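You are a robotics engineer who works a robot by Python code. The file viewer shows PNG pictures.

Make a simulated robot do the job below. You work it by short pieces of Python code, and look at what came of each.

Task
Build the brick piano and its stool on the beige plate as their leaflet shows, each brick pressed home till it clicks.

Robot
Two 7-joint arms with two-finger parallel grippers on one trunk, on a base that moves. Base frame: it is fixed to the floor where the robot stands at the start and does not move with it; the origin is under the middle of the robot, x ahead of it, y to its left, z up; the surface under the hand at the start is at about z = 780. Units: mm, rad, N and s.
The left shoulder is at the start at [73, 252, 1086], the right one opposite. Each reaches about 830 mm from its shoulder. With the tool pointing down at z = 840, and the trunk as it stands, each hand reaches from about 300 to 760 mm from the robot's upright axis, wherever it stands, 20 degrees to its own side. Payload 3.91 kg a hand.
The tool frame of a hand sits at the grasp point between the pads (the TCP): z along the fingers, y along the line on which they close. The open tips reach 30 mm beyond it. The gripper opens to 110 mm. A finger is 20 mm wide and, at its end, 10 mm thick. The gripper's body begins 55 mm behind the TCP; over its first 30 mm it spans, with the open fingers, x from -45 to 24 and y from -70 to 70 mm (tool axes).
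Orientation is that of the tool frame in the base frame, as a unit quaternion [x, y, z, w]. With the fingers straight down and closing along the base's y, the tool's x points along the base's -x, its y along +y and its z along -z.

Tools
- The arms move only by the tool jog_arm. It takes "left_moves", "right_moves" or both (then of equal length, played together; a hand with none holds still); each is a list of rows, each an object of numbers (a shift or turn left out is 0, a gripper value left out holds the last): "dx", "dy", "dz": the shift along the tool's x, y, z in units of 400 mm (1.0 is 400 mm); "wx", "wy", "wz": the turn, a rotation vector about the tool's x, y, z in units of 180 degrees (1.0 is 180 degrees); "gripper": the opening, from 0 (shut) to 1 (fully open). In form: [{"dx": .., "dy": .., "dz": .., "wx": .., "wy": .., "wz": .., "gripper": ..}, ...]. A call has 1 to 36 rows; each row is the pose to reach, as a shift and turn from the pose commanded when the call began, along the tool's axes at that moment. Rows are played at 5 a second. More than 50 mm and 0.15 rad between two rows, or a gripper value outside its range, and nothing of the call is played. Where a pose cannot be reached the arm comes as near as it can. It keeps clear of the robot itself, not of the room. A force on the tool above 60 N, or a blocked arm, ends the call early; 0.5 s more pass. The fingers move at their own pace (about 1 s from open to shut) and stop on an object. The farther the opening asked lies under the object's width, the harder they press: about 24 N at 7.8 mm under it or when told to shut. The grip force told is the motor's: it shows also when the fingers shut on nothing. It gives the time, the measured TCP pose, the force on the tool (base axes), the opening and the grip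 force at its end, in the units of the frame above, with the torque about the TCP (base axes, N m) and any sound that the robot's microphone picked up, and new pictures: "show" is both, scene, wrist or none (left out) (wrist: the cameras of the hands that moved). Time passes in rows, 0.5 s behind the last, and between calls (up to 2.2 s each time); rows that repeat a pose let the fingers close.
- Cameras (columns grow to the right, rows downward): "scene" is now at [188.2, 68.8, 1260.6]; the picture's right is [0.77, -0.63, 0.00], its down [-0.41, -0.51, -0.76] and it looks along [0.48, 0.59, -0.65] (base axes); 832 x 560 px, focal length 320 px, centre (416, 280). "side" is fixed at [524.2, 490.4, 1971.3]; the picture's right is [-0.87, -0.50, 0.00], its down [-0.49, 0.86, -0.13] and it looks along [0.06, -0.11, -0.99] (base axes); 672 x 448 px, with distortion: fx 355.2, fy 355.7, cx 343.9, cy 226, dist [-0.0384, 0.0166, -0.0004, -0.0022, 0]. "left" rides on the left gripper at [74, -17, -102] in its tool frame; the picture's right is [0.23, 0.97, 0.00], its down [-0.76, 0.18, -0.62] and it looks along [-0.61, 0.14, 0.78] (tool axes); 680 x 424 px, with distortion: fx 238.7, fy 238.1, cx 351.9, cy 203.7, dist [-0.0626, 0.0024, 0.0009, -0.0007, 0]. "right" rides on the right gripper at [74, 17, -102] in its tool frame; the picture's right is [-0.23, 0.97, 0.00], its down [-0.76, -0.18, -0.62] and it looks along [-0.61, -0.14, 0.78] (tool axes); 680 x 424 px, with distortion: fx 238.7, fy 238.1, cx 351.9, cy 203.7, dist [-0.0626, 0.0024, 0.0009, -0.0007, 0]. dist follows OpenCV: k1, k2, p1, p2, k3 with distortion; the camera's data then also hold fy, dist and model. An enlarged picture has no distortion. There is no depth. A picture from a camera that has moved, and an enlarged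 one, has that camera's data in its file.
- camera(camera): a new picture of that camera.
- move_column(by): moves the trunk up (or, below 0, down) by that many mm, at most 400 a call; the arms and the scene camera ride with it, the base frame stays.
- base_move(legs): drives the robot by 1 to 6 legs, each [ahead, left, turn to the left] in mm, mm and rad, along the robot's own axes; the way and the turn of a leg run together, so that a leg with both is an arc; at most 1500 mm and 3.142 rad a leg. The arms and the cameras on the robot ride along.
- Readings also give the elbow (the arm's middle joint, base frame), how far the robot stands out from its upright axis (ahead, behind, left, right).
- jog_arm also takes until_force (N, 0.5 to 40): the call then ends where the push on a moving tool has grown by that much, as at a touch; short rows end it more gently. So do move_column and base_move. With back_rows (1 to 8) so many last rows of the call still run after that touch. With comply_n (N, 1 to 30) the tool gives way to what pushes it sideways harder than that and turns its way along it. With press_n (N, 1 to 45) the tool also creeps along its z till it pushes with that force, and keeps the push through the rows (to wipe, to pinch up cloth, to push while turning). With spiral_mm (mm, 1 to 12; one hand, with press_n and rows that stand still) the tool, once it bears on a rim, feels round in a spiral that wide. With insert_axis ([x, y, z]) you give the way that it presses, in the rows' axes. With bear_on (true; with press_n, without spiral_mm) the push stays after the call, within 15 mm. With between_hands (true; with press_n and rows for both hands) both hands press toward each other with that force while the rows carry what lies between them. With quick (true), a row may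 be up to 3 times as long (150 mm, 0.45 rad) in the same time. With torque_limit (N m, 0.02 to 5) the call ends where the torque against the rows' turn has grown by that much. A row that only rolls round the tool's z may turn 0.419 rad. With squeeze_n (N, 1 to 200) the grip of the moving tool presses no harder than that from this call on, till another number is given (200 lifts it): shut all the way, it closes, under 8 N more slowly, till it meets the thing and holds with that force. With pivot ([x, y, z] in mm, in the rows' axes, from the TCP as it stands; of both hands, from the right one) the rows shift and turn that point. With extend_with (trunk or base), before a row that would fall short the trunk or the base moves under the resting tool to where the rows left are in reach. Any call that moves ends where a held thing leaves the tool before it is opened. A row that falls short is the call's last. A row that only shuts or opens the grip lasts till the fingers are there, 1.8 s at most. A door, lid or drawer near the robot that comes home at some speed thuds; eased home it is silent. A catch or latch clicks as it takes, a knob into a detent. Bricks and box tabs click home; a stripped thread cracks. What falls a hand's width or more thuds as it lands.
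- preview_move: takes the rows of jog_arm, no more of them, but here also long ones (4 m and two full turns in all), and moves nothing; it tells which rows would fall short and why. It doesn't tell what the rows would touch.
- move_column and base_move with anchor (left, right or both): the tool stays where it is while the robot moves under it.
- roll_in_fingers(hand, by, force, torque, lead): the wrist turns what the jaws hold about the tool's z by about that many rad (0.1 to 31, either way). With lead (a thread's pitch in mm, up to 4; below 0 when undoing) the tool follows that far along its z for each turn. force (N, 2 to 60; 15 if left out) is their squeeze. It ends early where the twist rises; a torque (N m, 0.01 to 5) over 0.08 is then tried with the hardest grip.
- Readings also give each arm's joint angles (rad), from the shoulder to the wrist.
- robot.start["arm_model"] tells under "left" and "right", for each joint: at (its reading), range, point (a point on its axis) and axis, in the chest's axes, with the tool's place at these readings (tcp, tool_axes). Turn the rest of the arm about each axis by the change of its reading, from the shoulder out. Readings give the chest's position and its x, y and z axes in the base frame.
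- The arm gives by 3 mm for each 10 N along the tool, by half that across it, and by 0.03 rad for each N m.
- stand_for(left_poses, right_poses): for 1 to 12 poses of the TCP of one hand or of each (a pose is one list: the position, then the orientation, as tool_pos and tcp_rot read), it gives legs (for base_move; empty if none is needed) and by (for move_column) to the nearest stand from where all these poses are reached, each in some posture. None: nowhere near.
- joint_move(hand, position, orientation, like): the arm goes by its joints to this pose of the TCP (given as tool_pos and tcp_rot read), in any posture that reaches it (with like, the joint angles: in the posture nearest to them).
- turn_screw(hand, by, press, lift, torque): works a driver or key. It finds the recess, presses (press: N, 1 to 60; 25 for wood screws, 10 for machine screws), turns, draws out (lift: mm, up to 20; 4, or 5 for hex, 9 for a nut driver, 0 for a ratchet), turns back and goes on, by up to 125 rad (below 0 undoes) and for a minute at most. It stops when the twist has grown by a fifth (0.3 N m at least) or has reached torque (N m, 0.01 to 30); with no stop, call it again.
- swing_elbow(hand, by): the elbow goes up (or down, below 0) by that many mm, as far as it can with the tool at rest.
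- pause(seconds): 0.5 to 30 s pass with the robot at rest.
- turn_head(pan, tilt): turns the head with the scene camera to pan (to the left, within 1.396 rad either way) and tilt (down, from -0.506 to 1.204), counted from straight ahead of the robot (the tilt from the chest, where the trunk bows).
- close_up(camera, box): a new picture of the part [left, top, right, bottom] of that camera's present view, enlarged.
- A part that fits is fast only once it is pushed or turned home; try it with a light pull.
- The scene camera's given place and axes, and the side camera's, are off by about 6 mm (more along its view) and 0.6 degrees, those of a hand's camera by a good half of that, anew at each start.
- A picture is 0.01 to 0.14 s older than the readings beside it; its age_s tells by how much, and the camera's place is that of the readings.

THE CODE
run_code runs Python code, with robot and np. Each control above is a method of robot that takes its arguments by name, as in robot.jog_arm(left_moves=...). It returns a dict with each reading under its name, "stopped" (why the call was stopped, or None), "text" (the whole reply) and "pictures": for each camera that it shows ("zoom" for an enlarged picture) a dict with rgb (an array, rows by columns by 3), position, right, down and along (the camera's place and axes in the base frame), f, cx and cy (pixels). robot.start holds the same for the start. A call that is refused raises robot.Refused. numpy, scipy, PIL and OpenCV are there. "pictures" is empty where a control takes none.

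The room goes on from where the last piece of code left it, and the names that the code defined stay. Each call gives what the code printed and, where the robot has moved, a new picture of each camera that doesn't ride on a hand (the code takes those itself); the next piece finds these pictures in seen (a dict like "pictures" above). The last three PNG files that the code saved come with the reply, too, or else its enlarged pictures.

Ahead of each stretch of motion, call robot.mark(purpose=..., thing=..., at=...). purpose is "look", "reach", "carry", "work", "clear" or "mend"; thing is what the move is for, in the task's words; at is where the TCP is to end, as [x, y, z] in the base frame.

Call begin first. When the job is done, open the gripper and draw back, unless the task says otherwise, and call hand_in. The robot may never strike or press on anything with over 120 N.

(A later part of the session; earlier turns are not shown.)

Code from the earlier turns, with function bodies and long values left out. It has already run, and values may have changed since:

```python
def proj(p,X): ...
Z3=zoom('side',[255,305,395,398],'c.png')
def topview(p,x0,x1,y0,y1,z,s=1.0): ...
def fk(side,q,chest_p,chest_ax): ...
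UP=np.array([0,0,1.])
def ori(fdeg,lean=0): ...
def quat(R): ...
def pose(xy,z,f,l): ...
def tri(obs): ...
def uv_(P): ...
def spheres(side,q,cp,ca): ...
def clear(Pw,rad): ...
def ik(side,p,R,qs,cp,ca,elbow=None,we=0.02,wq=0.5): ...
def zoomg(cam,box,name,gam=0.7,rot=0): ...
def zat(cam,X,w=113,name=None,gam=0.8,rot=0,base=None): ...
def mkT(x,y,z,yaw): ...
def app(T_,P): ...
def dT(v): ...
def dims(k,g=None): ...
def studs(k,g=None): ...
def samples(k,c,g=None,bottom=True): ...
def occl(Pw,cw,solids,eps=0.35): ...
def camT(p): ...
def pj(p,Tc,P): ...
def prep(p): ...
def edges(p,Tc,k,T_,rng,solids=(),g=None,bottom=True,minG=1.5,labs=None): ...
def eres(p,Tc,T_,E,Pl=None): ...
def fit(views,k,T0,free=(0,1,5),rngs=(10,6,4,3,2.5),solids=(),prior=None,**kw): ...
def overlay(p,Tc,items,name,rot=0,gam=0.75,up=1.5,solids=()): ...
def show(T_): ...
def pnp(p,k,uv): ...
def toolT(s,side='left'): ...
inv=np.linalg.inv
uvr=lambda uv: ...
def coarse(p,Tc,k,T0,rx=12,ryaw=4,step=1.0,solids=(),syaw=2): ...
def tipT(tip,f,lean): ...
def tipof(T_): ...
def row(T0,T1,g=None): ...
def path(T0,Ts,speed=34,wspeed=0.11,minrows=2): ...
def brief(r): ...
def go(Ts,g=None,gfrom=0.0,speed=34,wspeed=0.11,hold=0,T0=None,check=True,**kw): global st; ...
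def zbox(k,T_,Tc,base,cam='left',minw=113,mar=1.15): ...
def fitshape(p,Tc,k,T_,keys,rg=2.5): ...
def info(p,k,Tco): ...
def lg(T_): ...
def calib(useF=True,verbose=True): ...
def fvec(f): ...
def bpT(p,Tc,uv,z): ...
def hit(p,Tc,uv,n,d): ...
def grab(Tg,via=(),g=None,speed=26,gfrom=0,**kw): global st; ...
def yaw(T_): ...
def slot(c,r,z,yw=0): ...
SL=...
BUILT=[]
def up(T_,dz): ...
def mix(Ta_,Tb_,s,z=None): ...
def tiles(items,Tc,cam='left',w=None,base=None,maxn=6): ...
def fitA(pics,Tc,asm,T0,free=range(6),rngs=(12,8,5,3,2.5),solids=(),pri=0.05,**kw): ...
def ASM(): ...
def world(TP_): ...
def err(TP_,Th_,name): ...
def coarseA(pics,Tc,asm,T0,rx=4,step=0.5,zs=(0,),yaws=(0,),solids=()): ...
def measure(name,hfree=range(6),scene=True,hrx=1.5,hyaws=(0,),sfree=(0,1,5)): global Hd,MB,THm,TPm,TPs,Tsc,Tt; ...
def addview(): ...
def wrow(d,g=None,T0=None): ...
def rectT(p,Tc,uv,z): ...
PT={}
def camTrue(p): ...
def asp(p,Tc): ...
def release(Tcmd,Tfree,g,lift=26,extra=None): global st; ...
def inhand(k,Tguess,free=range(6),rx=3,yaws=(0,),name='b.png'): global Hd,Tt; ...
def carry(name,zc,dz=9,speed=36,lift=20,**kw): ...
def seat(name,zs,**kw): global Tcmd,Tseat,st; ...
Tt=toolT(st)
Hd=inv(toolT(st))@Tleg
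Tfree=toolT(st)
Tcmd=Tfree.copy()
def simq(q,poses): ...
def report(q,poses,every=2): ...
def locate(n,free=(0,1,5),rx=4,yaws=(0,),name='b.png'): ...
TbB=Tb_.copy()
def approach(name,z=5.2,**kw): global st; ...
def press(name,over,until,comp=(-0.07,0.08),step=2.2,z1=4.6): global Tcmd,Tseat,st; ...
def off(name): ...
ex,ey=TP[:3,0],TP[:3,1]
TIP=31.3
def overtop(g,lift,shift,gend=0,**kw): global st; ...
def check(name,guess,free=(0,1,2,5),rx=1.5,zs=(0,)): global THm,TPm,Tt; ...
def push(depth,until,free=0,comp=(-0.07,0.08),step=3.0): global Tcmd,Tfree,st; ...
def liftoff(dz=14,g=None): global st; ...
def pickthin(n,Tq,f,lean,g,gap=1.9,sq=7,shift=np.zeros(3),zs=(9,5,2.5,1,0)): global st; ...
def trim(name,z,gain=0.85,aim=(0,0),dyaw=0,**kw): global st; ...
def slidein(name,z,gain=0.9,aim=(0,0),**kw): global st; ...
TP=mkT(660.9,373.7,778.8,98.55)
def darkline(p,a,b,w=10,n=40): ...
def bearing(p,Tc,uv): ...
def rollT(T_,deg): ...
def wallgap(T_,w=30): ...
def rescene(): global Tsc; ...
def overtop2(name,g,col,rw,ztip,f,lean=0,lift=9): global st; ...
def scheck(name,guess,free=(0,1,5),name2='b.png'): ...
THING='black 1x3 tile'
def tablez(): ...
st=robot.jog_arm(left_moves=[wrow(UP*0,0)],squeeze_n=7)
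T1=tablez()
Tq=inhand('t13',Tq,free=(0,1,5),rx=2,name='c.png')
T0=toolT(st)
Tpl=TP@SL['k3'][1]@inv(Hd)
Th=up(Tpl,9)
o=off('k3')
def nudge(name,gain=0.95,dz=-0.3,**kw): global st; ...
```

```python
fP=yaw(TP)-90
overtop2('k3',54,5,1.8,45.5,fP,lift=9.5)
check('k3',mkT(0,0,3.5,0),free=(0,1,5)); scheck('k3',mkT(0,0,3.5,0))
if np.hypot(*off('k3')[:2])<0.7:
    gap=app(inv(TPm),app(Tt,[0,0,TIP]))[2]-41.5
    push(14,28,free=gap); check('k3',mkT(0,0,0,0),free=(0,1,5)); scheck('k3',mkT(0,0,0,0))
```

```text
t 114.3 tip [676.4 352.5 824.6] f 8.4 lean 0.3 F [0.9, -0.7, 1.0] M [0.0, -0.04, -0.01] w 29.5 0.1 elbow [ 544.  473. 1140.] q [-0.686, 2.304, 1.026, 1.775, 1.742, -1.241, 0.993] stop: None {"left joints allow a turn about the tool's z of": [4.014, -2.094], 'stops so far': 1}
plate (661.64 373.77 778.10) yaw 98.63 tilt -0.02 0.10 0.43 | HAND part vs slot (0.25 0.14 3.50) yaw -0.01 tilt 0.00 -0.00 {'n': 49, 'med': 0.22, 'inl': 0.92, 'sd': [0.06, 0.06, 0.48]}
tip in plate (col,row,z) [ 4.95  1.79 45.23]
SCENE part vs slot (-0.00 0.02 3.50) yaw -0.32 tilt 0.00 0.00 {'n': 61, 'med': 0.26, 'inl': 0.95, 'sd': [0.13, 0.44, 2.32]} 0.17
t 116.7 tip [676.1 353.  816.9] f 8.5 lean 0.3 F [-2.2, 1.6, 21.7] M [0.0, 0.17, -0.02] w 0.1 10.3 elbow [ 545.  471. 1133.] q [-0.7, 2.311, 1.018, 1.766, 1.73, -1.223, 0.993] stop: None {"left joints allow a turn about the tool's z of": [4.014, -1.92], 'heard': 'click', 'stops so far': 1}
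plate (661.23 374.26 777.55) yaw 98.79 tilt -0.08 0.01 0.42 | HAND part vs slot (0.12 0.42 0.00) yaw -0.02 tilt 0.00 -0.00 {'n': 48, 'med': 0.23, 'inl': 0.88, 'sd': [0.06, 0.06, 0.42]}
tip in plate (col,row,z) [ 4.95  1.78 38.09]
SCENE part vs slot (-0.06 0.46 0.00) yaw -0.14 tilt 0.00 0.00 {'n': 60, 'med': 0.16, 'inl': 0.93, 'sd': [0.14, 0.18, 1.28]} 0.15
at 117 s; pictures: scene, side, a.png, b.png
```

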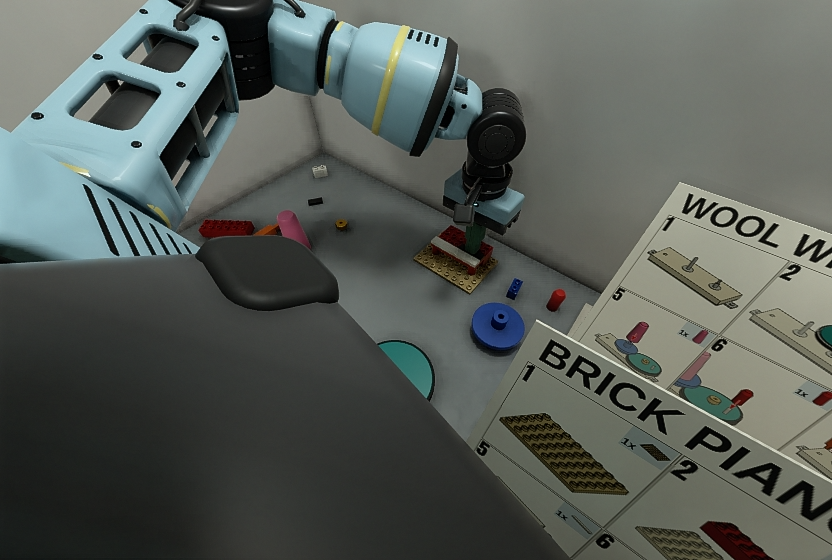

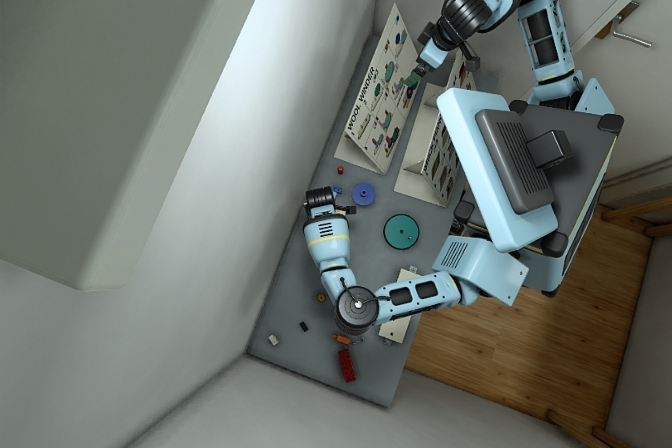

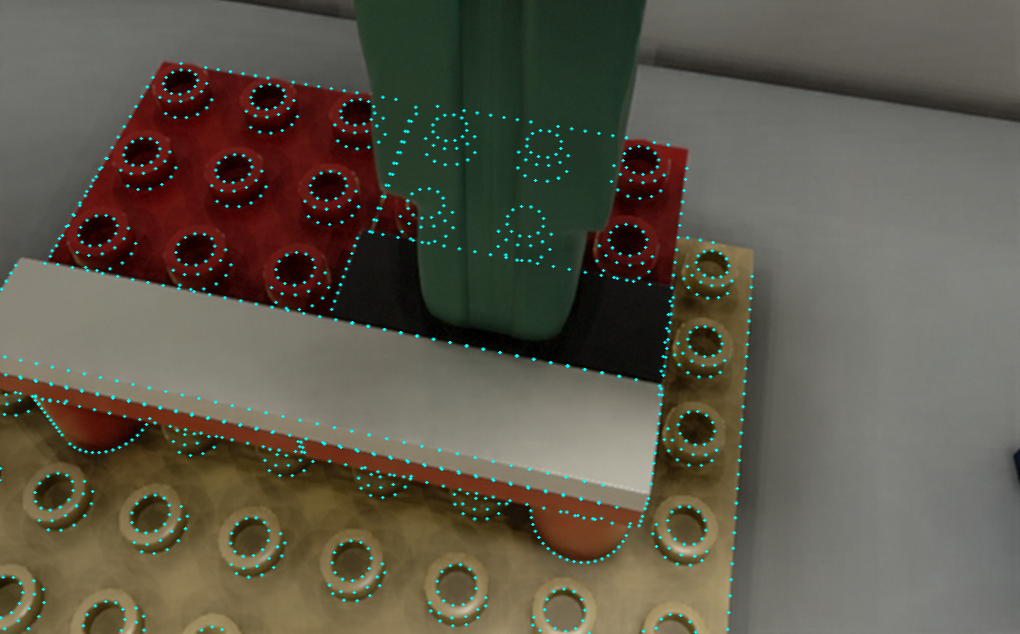

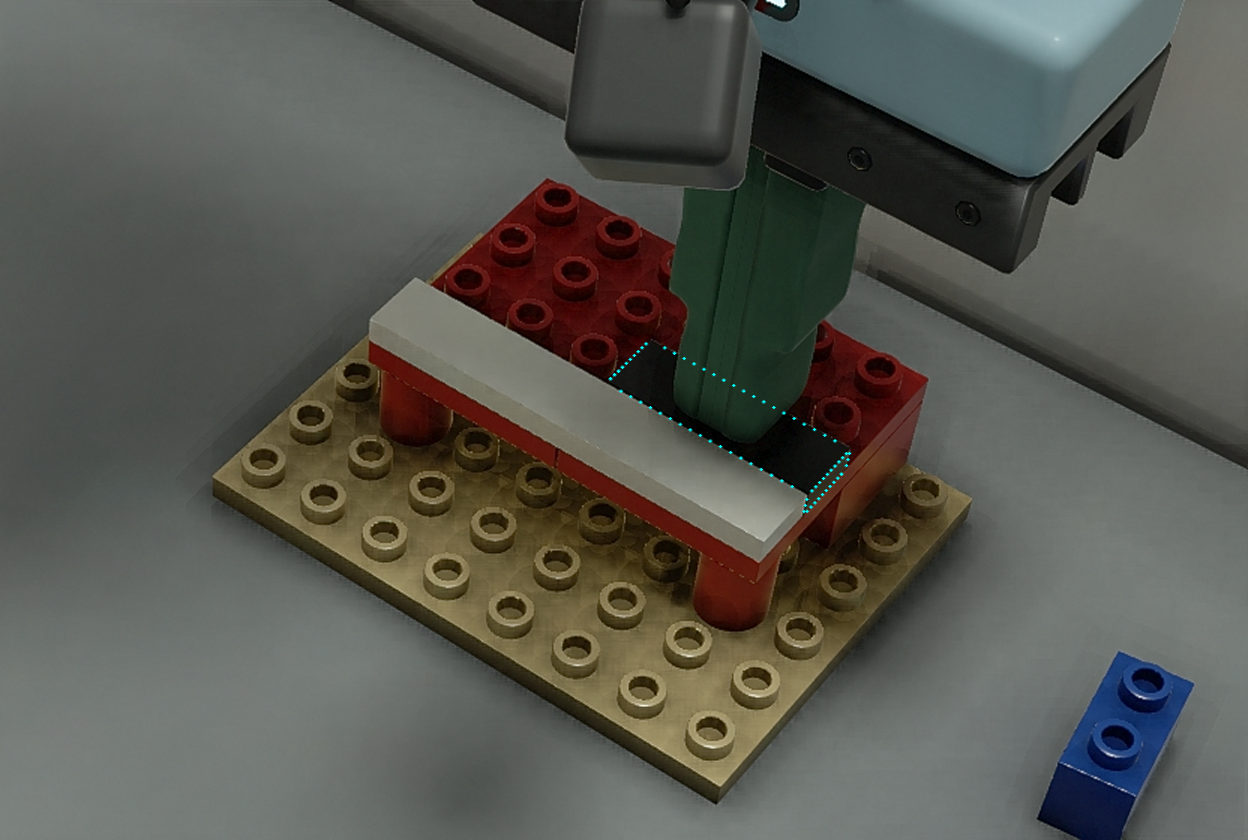

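```python
BUILT.append('k3'); THING='black 1x2 tile'; TP=mkT(661.6,374.2,778.6,98.7); ex,ey=TP[:3,0],TP[:3,1]
k,T_,Z=PT['k2']; f2=yaw(T_)-90; Tg=tipT(T_[:3,3]+3.7*fvec(f2)+UP*2.7,f2,0); T0=up(Tfree,12); Th=up(Tg,14); print(wallgap(Tg,44))
robot.mark(purpose='reach',thing=THING,at=Tg[:3,3].tolist())
go([up(Tfree,-2),T0,mix(T0,Th,0.25,838),mix(T0,Th,0.95,815),Th],g=44,gfrom=0.15,speed=40,wspeed=.12,T0=Tcmd,squeeze_n=7)
Tq=locate('k2',free=(0,1,5),rx=3,yaws=(-2,0,2))
Tw=locate('white',free=(0,1,2,5),rx=3,yaws=(-2,0,2),name='c.png')
```

```text
(np.float64(93.5), np.float64(91.6))
t 119.6 tip [560.8 709.8 797.6] f 64.8 lean 0.3 F [0.1, 0.3, 0.0] M [0.02, 0.01, -0.03] w 43.7 0.0 elbow [ 361.  606. 1069.] q [-0.401, 1.583, 0.789, 1.492, 1.585, -1.403, 1.061] stop: None {"left joints allow a turn about the tool's z of": [4.014, -1.92], 'stops so far': 1}
k2 was (557.64 704.90 778.86) yaw 155.12 tilt 0.00 0.00 
 now (555.93 705.14 778.86) yaw 154.21 tilt 0.00 0.00 {'n': 62, 'med': 0.63, 'inl': 0.56, 'sd': [0.09, 0.07, 0.74]}
white was (622.44 787.62 778.86) yaw 155.63 tilt 0.00 0.00 
 now (620.16 785.37 781.22) yaw 153.22 tilt 0.00 0.00 {'n': 34, 'med': 0.47, 'inl': 0.71, 'sd': [0.4, 3.75, 2.88, 2.01]}
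at 120 s; pictures: scene, side, b.png, a.png, c.png
```

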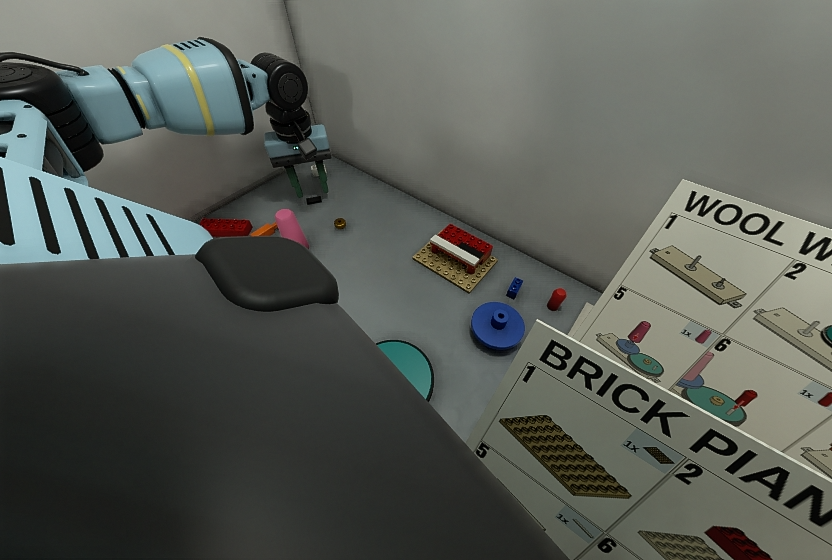

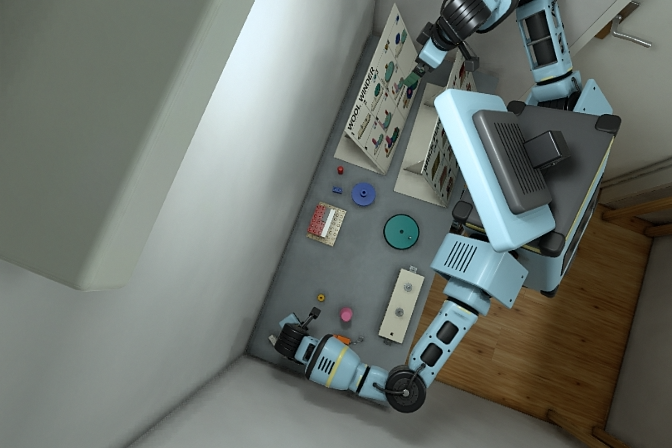

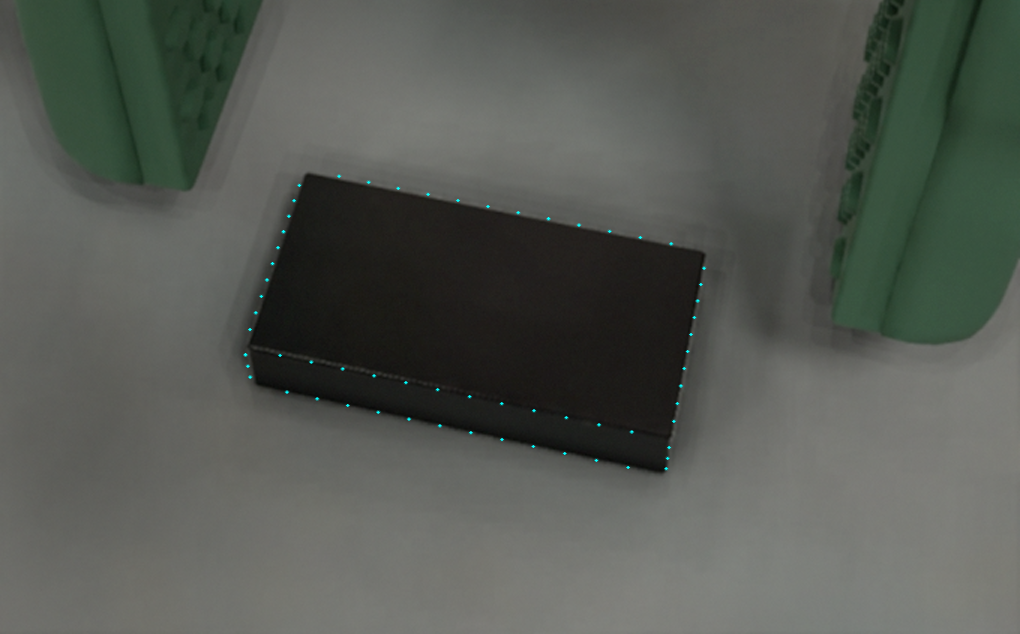

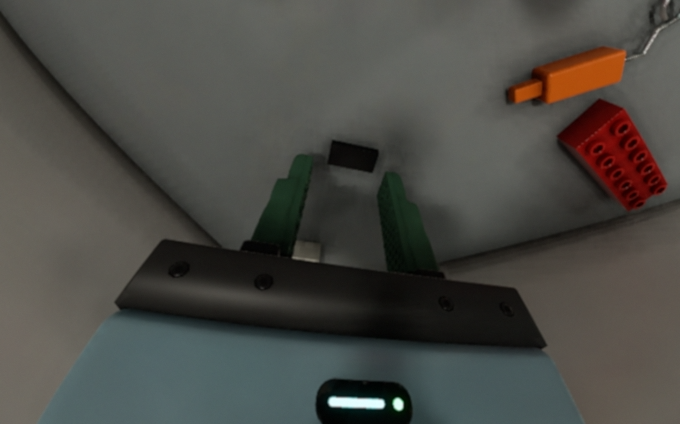

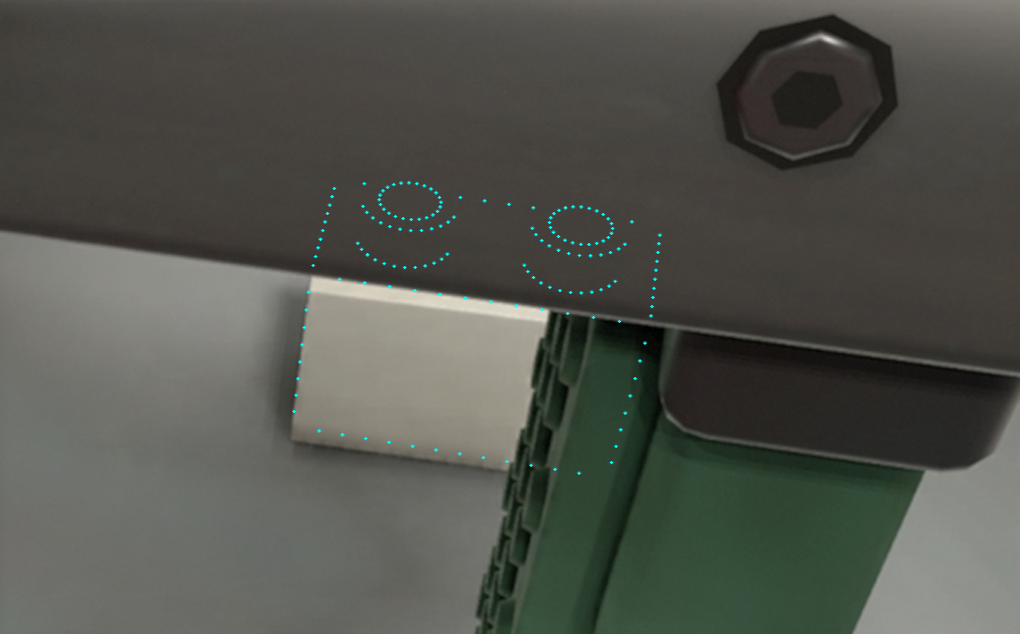

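```python
PT['brickB']=('b26',TbB,Z3)
Tb_=locate('brickB',free=(0,1,2,5),name='c.png'); PT['k2']=('t12',Tq,Z3); Tz=locate('k2',free=(0,1,2,5),rx=1.5)
zt=(Tb_[2,3]+Tz[2,3]+1.3)/2; print(zt)
Tq[2,3]=zt; PT['k2']=('t12',Tq,Z3); Tq=locate('k2',free=(0,1,5),rx=1.5); f2=yaw(Tq)-90
Tg=pickthin('k2',Tq,f2,0,39,gap=2.6,shift=3.8*fvec(f2))
Tb_=locate('brickB',free=(0,1,2,5),name='c.png'); Tz=locate('k2',free=(0,1,2,5),rx=2.5); print(show(inv(toolT(st))@Tz@np.diag([1,-1,-1,1.])))
```

```text
brickB was (374.74 740.07 777.82) yaw 135.31 tilt 0.00 0.00 
 now (373.97 742.01 779.14) yaw 135.15 tilt 0.00 0.00 {'n': 443, 'med': 0.47, 'inl': 0.89, 'sd': [0.46, 0.1, 0.32, 0.19]}
k2 was (555.93 705.14 778.86) yaw 154.21 tilt 0.00 0.00 
 now (556.12 705.75 777.43) yaw 154.40 tilt 0.00 0.00 {'n': 62, 'med': 0.22, 'inl': 0.92, 'sd': [0.07, 0.23, 0.46, 0.59]}
778.9361288930578
k2 was (555.93 705.14 778.94) yaw 154.21 tilt 0.00 0.00 
 now (555.91 705.11 778.94) yaw 154.22 tilt 0.00 0.00 {'n': 62, 'med': 0.65, 'inl': 0.58, 'sd': [0.09, 0.07, 0.77]}
t 121.6 tip [555.8 708.5 781.6] f 64.3 lean 0.3 F [0.0, 0.3, 0.0] M [0.01, -0.01, -0.01] w 39.4 0.0 elbow [ 361.  607. 1065.] q [-0.415, 1.573, 0.763, 1.503, 1.585, -1.358, 1.052] stop: None {"left joints allow a turn about the tool's z of": [4.014, -1.92], 'stops so far': 1}
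brickB was (374.74 740.07 777.82) yaw 135.31 tilt 0.00 0.00 
 now (373.35 742.36 778.55) yaw 135.08 tilt 0.00 0.00 {'n': 438, 'med': 0.39, 'inl': 0.92, 'sd': [0.4, 0.08, 0.25, 0.16]}
k2 was (555.91 705.11 778.94) yaw 154.22 tilt 0.00 0.00 
 now (555.74 705.86 777.62) yaw 154.36 tilt 0.00 0.00 {'n': 62, 'med': 0.51, 'inl': 0.74, 'sd': [0.13, 0.35, 0.62, 0.79]}
(2.36 -1.09 33.98) yaw 89.91 tilt 0.32 0.07
at 122 s; pictures: scene, side, c.png, a.png, b.png
```

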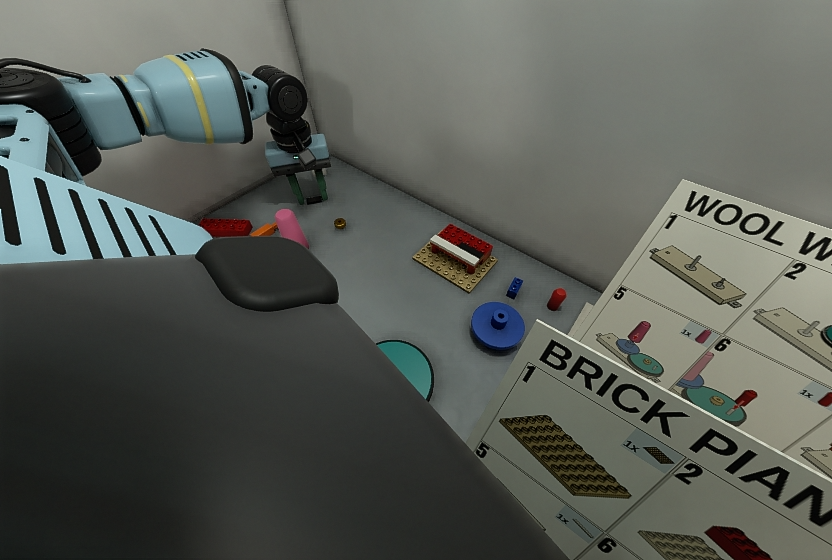

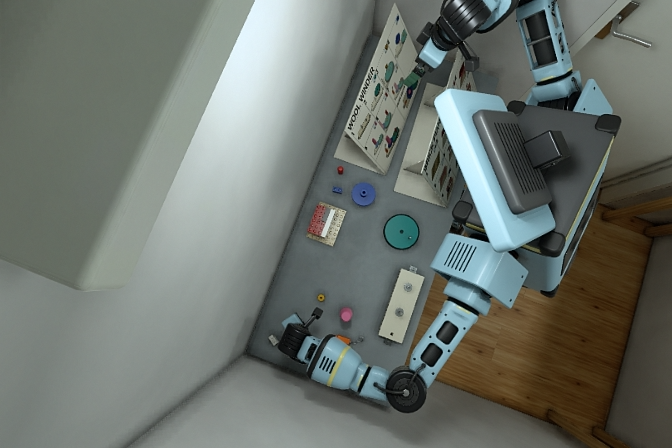

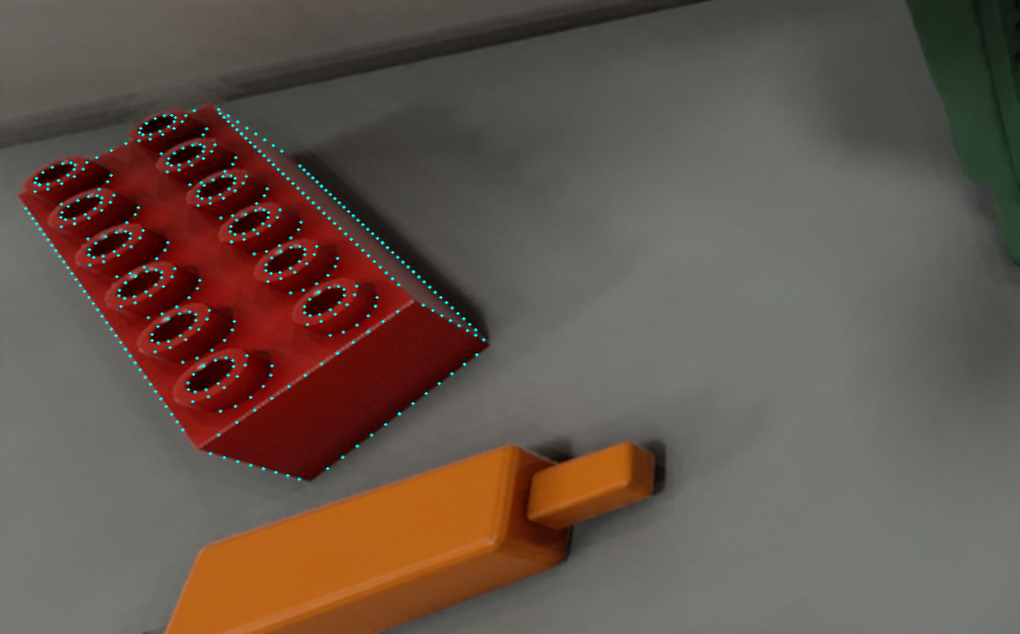

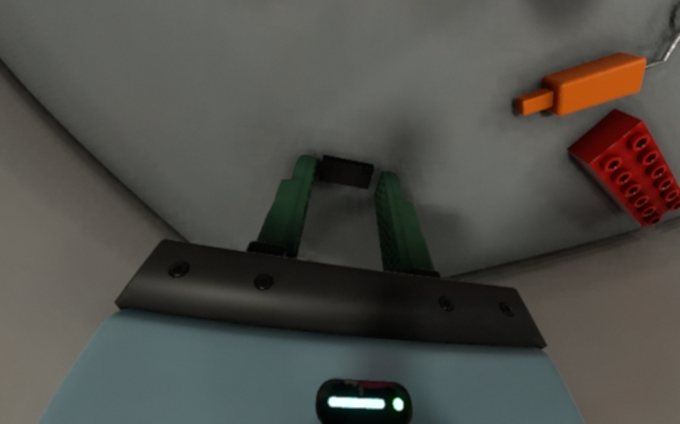

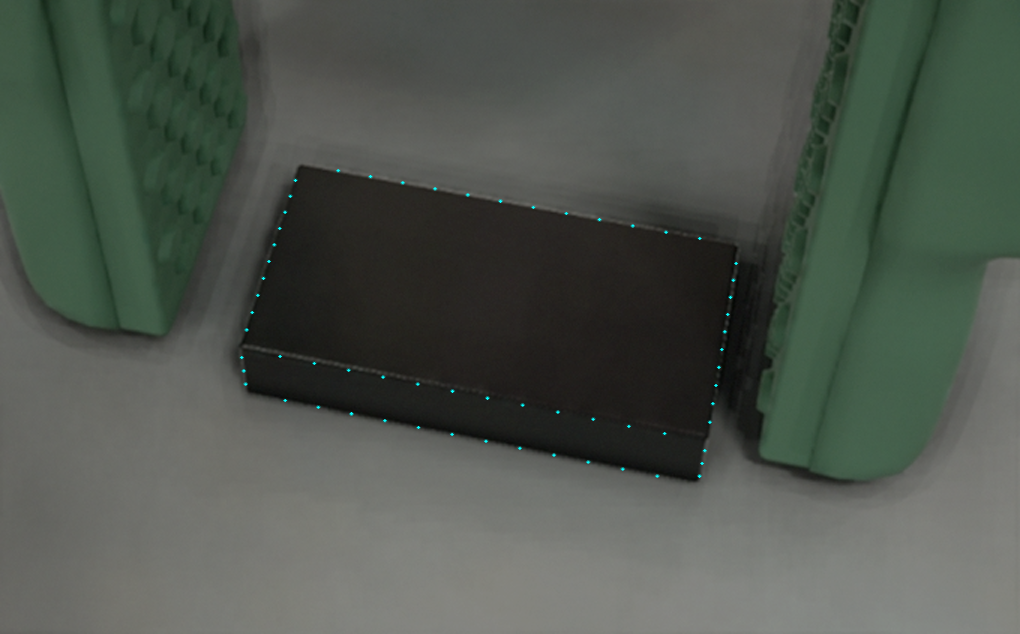

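```python
Tt=toolT(st); d=-0.9*Tt[:3,0]-1.0*Tt[:3,1]
st=robot.jog_arm(left_moves=[wrow(d),wrow(d,0)],squeeze_n=7); brief(st)
Tb_=locate('brickB',free=(0,1,2,5),name='c.png'); Tz=inhand('t12',Tz,free=(0,1,2,5),rx=2,name='c.png')
Tz[2,3]=(Tb_[2,3]+Tz[2,3]+1.2)/2; Tq=inhand('t12',Tz,free=(0,1,5),rx=2,name='c.png')
assert 29.5<st['left_width']<33
T0=toolT(st); Tpl=TP@SL['k2'][1]@inv(Hd); Th=up(Tpl,9); Th[:3,3]+=-1.5*ey; print(show(Tpl),wallgap(Tpl,40))
robot.mark(purpose='carry',thing=THING,at=Tpl[:3,3].tolist())
go([up(T0,18),mix(T0,Th,0.15,826),mix(T0,Th,0.5,836),mix(T0,Th,0.95,833),Th],speed=36)
measure('k2',hfree=(0,1,5))
```

```text
t 122.7 tip [558.7 709.  782.7] f 64.3 lean 0.3 F [0.5, 0.4, -0.1] M [-0.02, 0.01, 0.0] w 31.5 7.6 elbow [ 362.  606. 1068.] q [-0.419, 1.581, 0.759, 1.492, 1.593, -1.353, 1.049] stop: None {"left joints allow a turn about the tool's z of": [4.014, -1.92], 'stops so far': 1}
brickB was (374.74 740.07 777.82) yaw 135.31 tilt 0.00 0.00 
 now (374.46 741.93 779.44) yaw 135.01 tilt 0.00 0.00 {'n': 437, 'med': 0.4, 'inl': 0.92, 'sd': [0.39, 0.08, 0.24, 0.16]}
part (556.97 705.52 777.89) yaw 154.24 tilt 0.00 0.00 {'n': 46, 'med': 0.22, 'inl': 0.87, 'sd': [0.11, 0.29, 0.5, 0.62]} 
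 in tool (3.84 0.06 34.81) yaw 90.03 tilt 0.32 0.07
part (556.67 704.86 779.26) yaw 154.18 tilt 0.00 0.00 {'n': 44, 'med': 0.6, 'inl': 0.59, 'sd': [0.16, 0.07, 0.92]} 
 in tool (4.57 0.04 33.43) yaw 90.09 tilt 0.32 0.07
(669.12 407.88 844.04) yaw -171.21 tilt 0.07 -179.68 (np.float64(36.4), np.float64(404.5))
t 125.8 tip [673.  407.5 820.6] f 9.1 lean 0.2 F [-0.6, 1.0, 0.5] M [-0.04, 0.01, 0.03] w 31.5 7.0 elbow [ 525.  501. 1143.] q [-0.611, 2.215, 0.913, 1.758, 1.765, -1.215, 0.873] stop: None {"left joints allow a turn about the tool's z of": [3.84, -2.094], 'stops so far': 1}
held in tool (4.58 -0.08 33.43) yaw 89.54 tilt 0.32 0.07 {'n': 52, 'med': 0.43, 'inl': 0.65, 'sd': [0.1, 0.06, 0.76]}
plate (662.17 375.15 778.71) yaw 98.69 tilt -0.09 -0.01 {'n': 1315, 'med': 0.45, 'inl': 0.79, 'sd': [0.02, 0.04, 0.06, 0.11, 0.1, 0.05]}
HAND: held vs slot (-1.69 -3.06 6.42) yaw 0.84 tilt -0.13 0.21
SCENE: held vs slot (-1.73 -3.17 6.42) yaw 0.78 tilt -0.13 0.21 {'n': 44, 'med': 0.4, 'inl': 0.82, 'sd': [0.4, 0.25, 2.53]} plate moved (0.10 0.71 2.96) yaw -0.03 tilt -0.03 -0.01 0.15
at 126 s; pictures: scene, side, c.png, a.png, b.png
```

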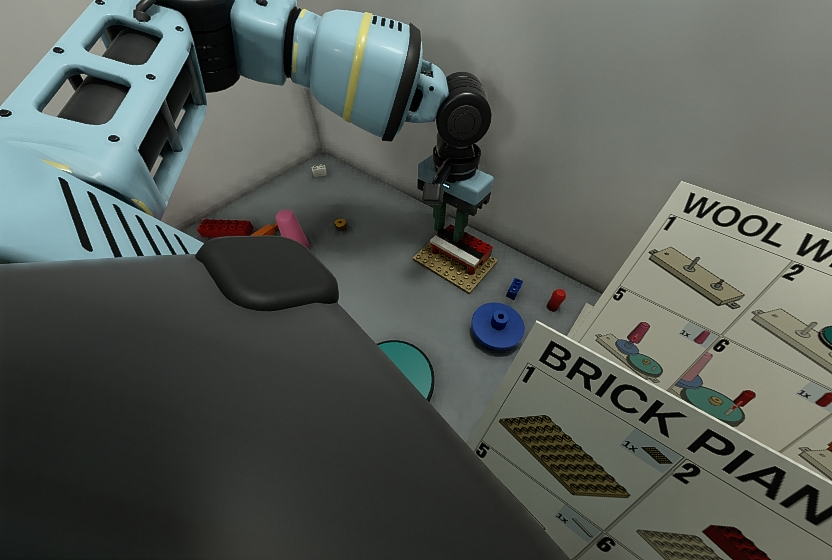

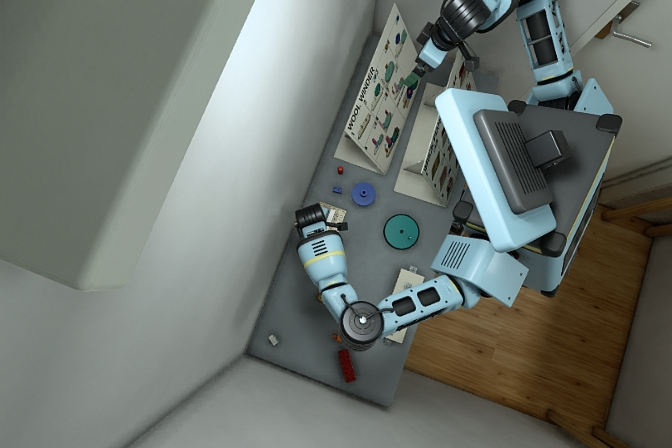

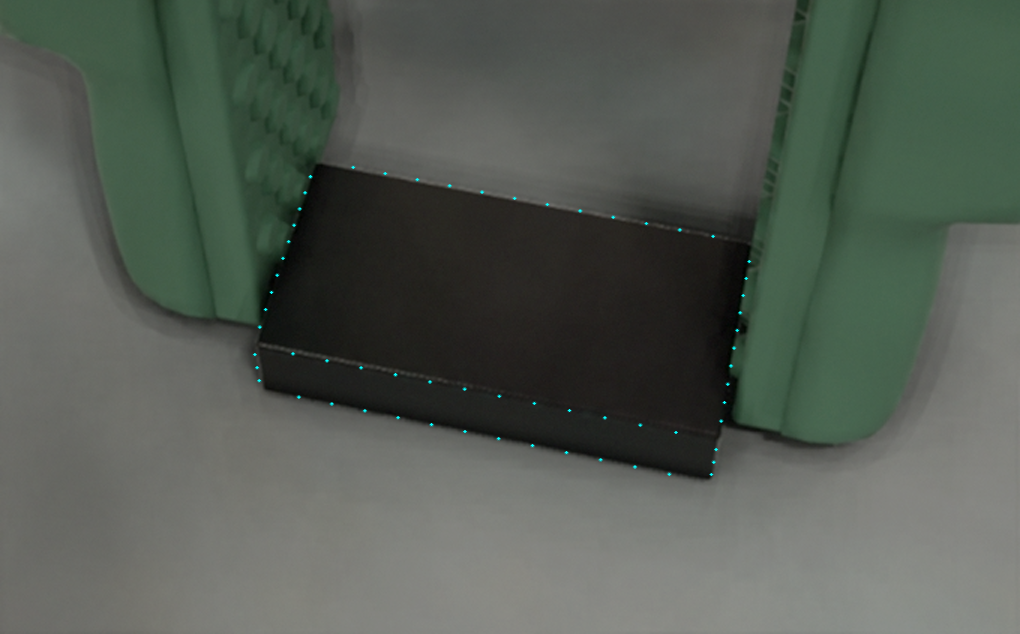

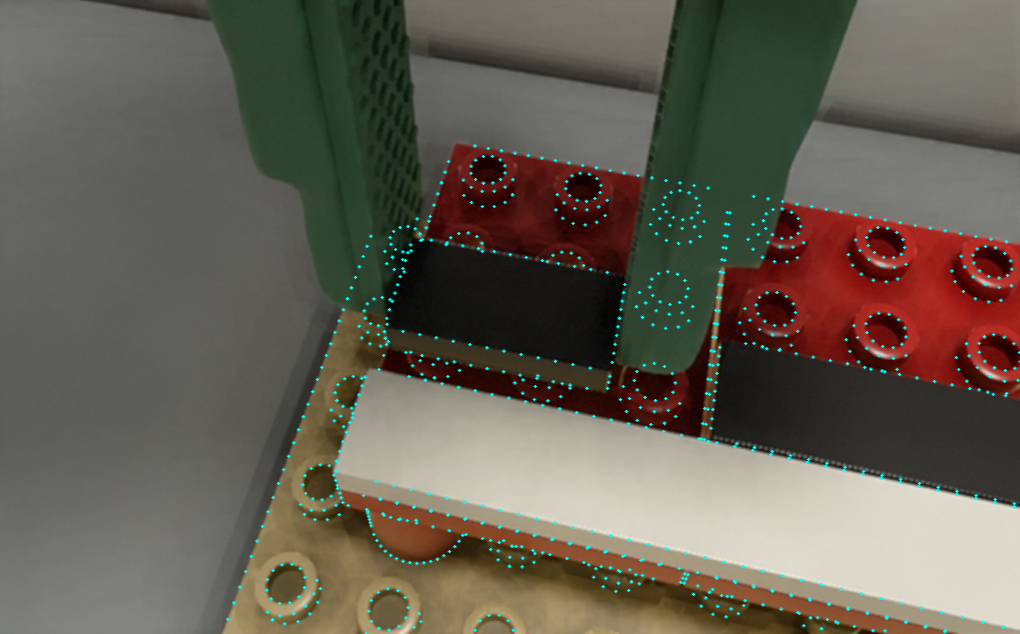

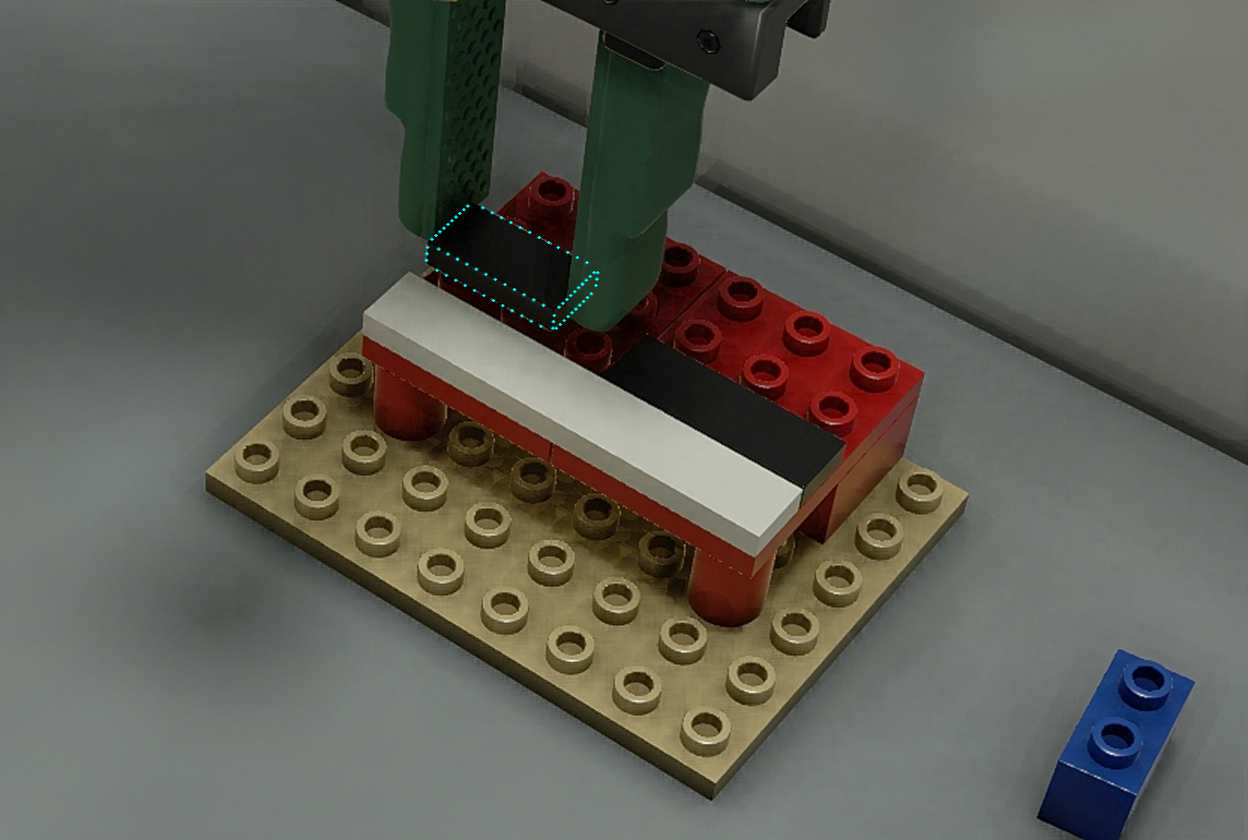

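```python
trim('k2',4.8,gain=0.9,aim=(0,-0.5),dyaw=-0.6,hfree=(0,1,5))
o=off('k2')
if o[2]<5.9 and o[1]<0.4: slidein('k2',3.2,gain=0.9,hfree=(0,1,5))
```

```text
t 126.4 tip [669.4 409.4 820.5] f 8.5 lean 0.3 F [0.1, 0.3, -0.7] M [-0.03, -0.02, -0.02] w 31.5 7.0 elbow [ 519.  503. 1140.] q [-0.607, 2.206, 0.908, 1.772, 1.759, -1.213, 0.869] stop: None {"left joints allow a turn about the tool's z of": [3.84, -2.094], 'stops so far': 1}
held in tool (4.54 -0.07 33.43) yaw 89.32 tilt 0.32 0.07 {'n': 53, 'med': 0.38, 'inl': 0.72, 'sd': [0.09, 0.06, 0.75]}
plate (661.64 376.19 779.25) yaw 98.62 tilt -0.13 0.11 {'n': 1295, 'med': 0.53, 'inl': 0.77, 'sd': [0.02, 0.04, 0.06, 0.12, 0.12, 0.06]}
HAND: held vs slot (-0.28 -0.02 5.78) yaw 0.55 tilt -0.09 0.20
t 127.4 tip [669.8 408.  817.2] f 8.6 lean 0.3 F [0.2, 1.1, 0.2] M [0.02, -0.04, 0.03] w 31.5 6.8 elbow [ 519.  503. 1140.] q [-0.611, 2.206, 0.906, 1.772, 1.756, -1.208, 0.869] stop: None {"left joints allow a turn about the tool's z of": [3.84, -2.094], 'stops so far': 1}
held in tool (4.52 -0.09 33.43) yaw 89.47 tilt 0.32 0.07 {'n': 42, 'med': 0.5, 'inl': 0.76, 'sd': [0.09, 0.08, 0.81]}
plate (662.10 374.52 778.45) yaw 98.81 tilt -0.04 0.10 {'n': 1272, 'med': 0.49, 'inl': 0.79, 'sd': [0.03, 0.04, 0.06, 0.11, 0.12, 0.06]}
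HAND: held vs slot (-0.11 -0.13 3.33) yaw 0.33 tilt -0.18 0.21
at 127 s; pictures: scene, side, a.png
```

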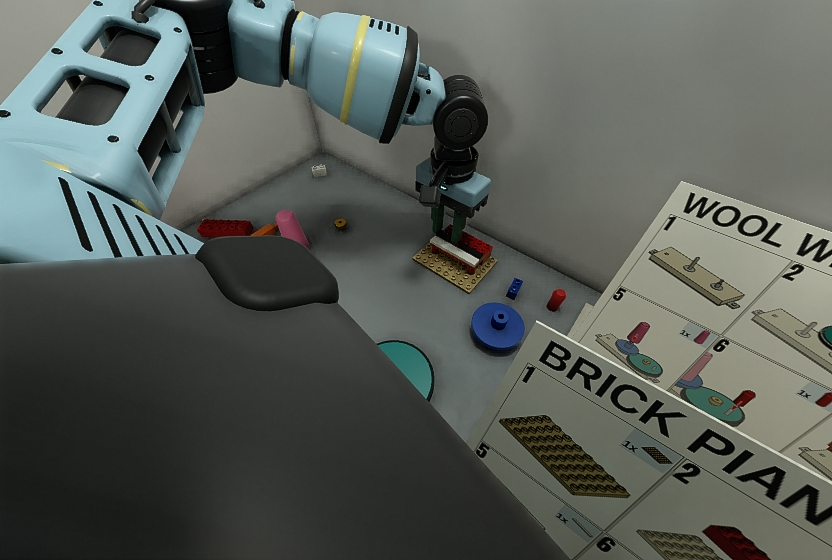

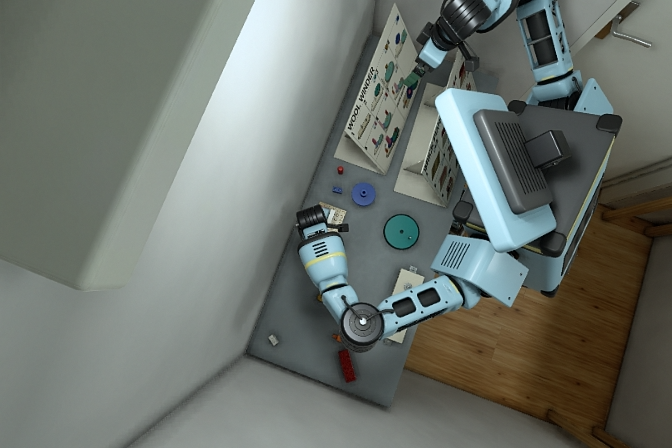

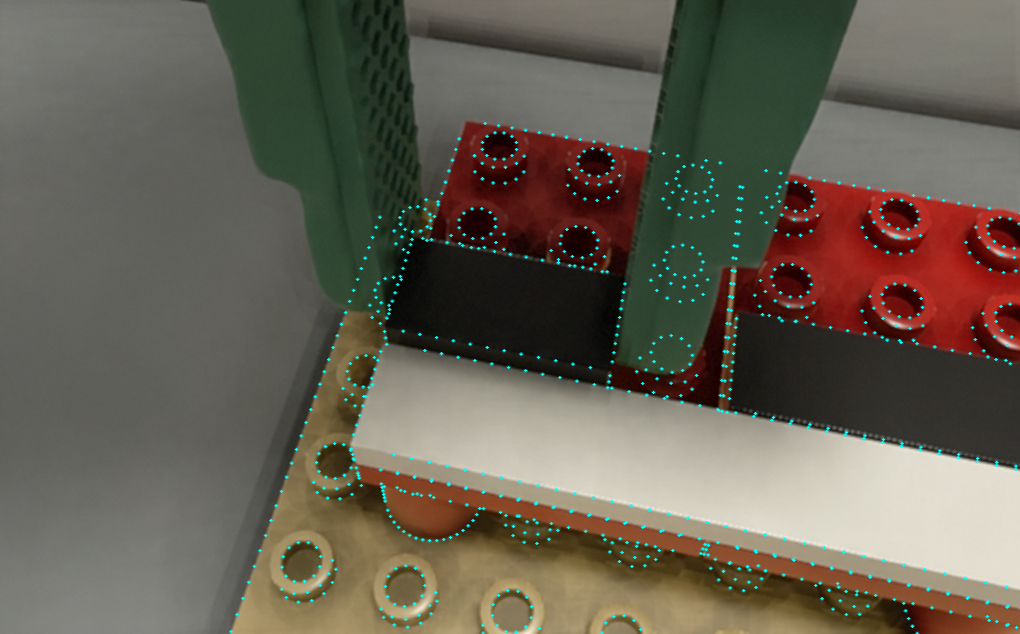

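```python
def overtop2(name,g,col,rw,ztip,f,lean=0,lift=9):
    global st
    T0=toolT(st); p=app(TPm,[(3.5-col)*16,(rw-2.5)*16,ztip+(TIP-30)]); T1=tipT(p,f,lean); T2=up(T0,lift)
    robot.mark(purpose='work',thing=THING,at=T1[:3,3].tolist())
    rows=[row(T0,T0,g),row(T0,up(T0,lift*0.6),g),row(T0,mix(T2,T1,0.3),g),row(T0,T1,g),row(T0,T1,0)]
    st=robot.jog_arm(left_moves=rows,squeeze_n=12); brief(st)
overtop2('k2',37,1.5,1.8,45.5,fP,lift=8.5)
check('k2',mkT(0,0,3.5,0),free=(0,1,5)); scheck('k2',mkT(0,0,3.5,0))
if np.hypot(*off('k2')[:2])<0.7:
    gap=app(inv(TPm),app(Tt,[0,0,TIP]))[2]-41.5
    push(13,26,free=gap); check('k2',mkT(0,0,0,0),free=(0,1,5)); scheck('k2',mkT(0,0,0,0))
```

```text
t 130.4 tip [667.4 408.9 825.5] f 8.3 lean 0.2 F [0.4, -0.5, -0.8] M [-0.02, -0.02, -0.01] w 0.0 0.0 elbow [ 519.  502. 1145.] q [-0.59, 2.197, 0.906, 1.785, 1.756, -1.218, 0.869] stop: None {"left joints allow a turn about the tool's z of": [3.84, -2.094], 'stops so far': 1}
plate (660.93 375.53 778.90) yaw 98.85 tilt -0.21 0.08 0.46 | HAND part vs slot (-0.20 -0.05 3.50) yaw 0.14 tilt 0.00 -0.00 {'n': 40, 'med': 0.17, 'inl': 0.85, 'sd': [0.05, 0.07, 0.7]}
tip in plate (col,row,z) [ 1.49  1.78 45.2 ]
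SCENE part vs slot (-0.07 -0.21 3.50) yaw -0.02 tilt 0.00 0.00 {'n': 49, 'med': 0.16, 'inl': 0.92, 'sd': [0.17, 0.32, 2.47]} 0.15
t 131.9 tip [667.9 407.7 818.2] f 8.3 lean 0.6 F [-0.2, 1.2, 20.8] M [0.02, 0.06, 0.07] w 0.0 0.1 elbow [ 520.  504. 1143.] q [-0.604, 2.197, 0.899, 1.785, 1.742, -1.196, 0.871] stop: None {"left joints allow a turn about the tool's z of": [3.84, -2.094], 'heard': 'click', 'stops so far': 1}
plate (661.95 373.80 778.84) yaw 98.86 tilt 0.01 0.04 0.43 | HAND part vs slot (-0.21 0.45 0.00) yaw 0.07 tilt 0.00 -0.00 {'n': 34, 'med': 0.23, 'inl': 0.94, 'sd': [0.06, 0.07, 0.75]}
tip in plate (col,row,z) [ 1.46  1.81 38.07]
SCENE part vs slot (-0.12 0.46 0.00) yaw 0.31 tilt 0.00 0.00 {'n': 39, 'med': 0.13, 'inl': 1.0, 'sd': [0.18, 0.24, 2.58]} 0.15
at 132 s; pictures: scene, side, a.png, b.png
```

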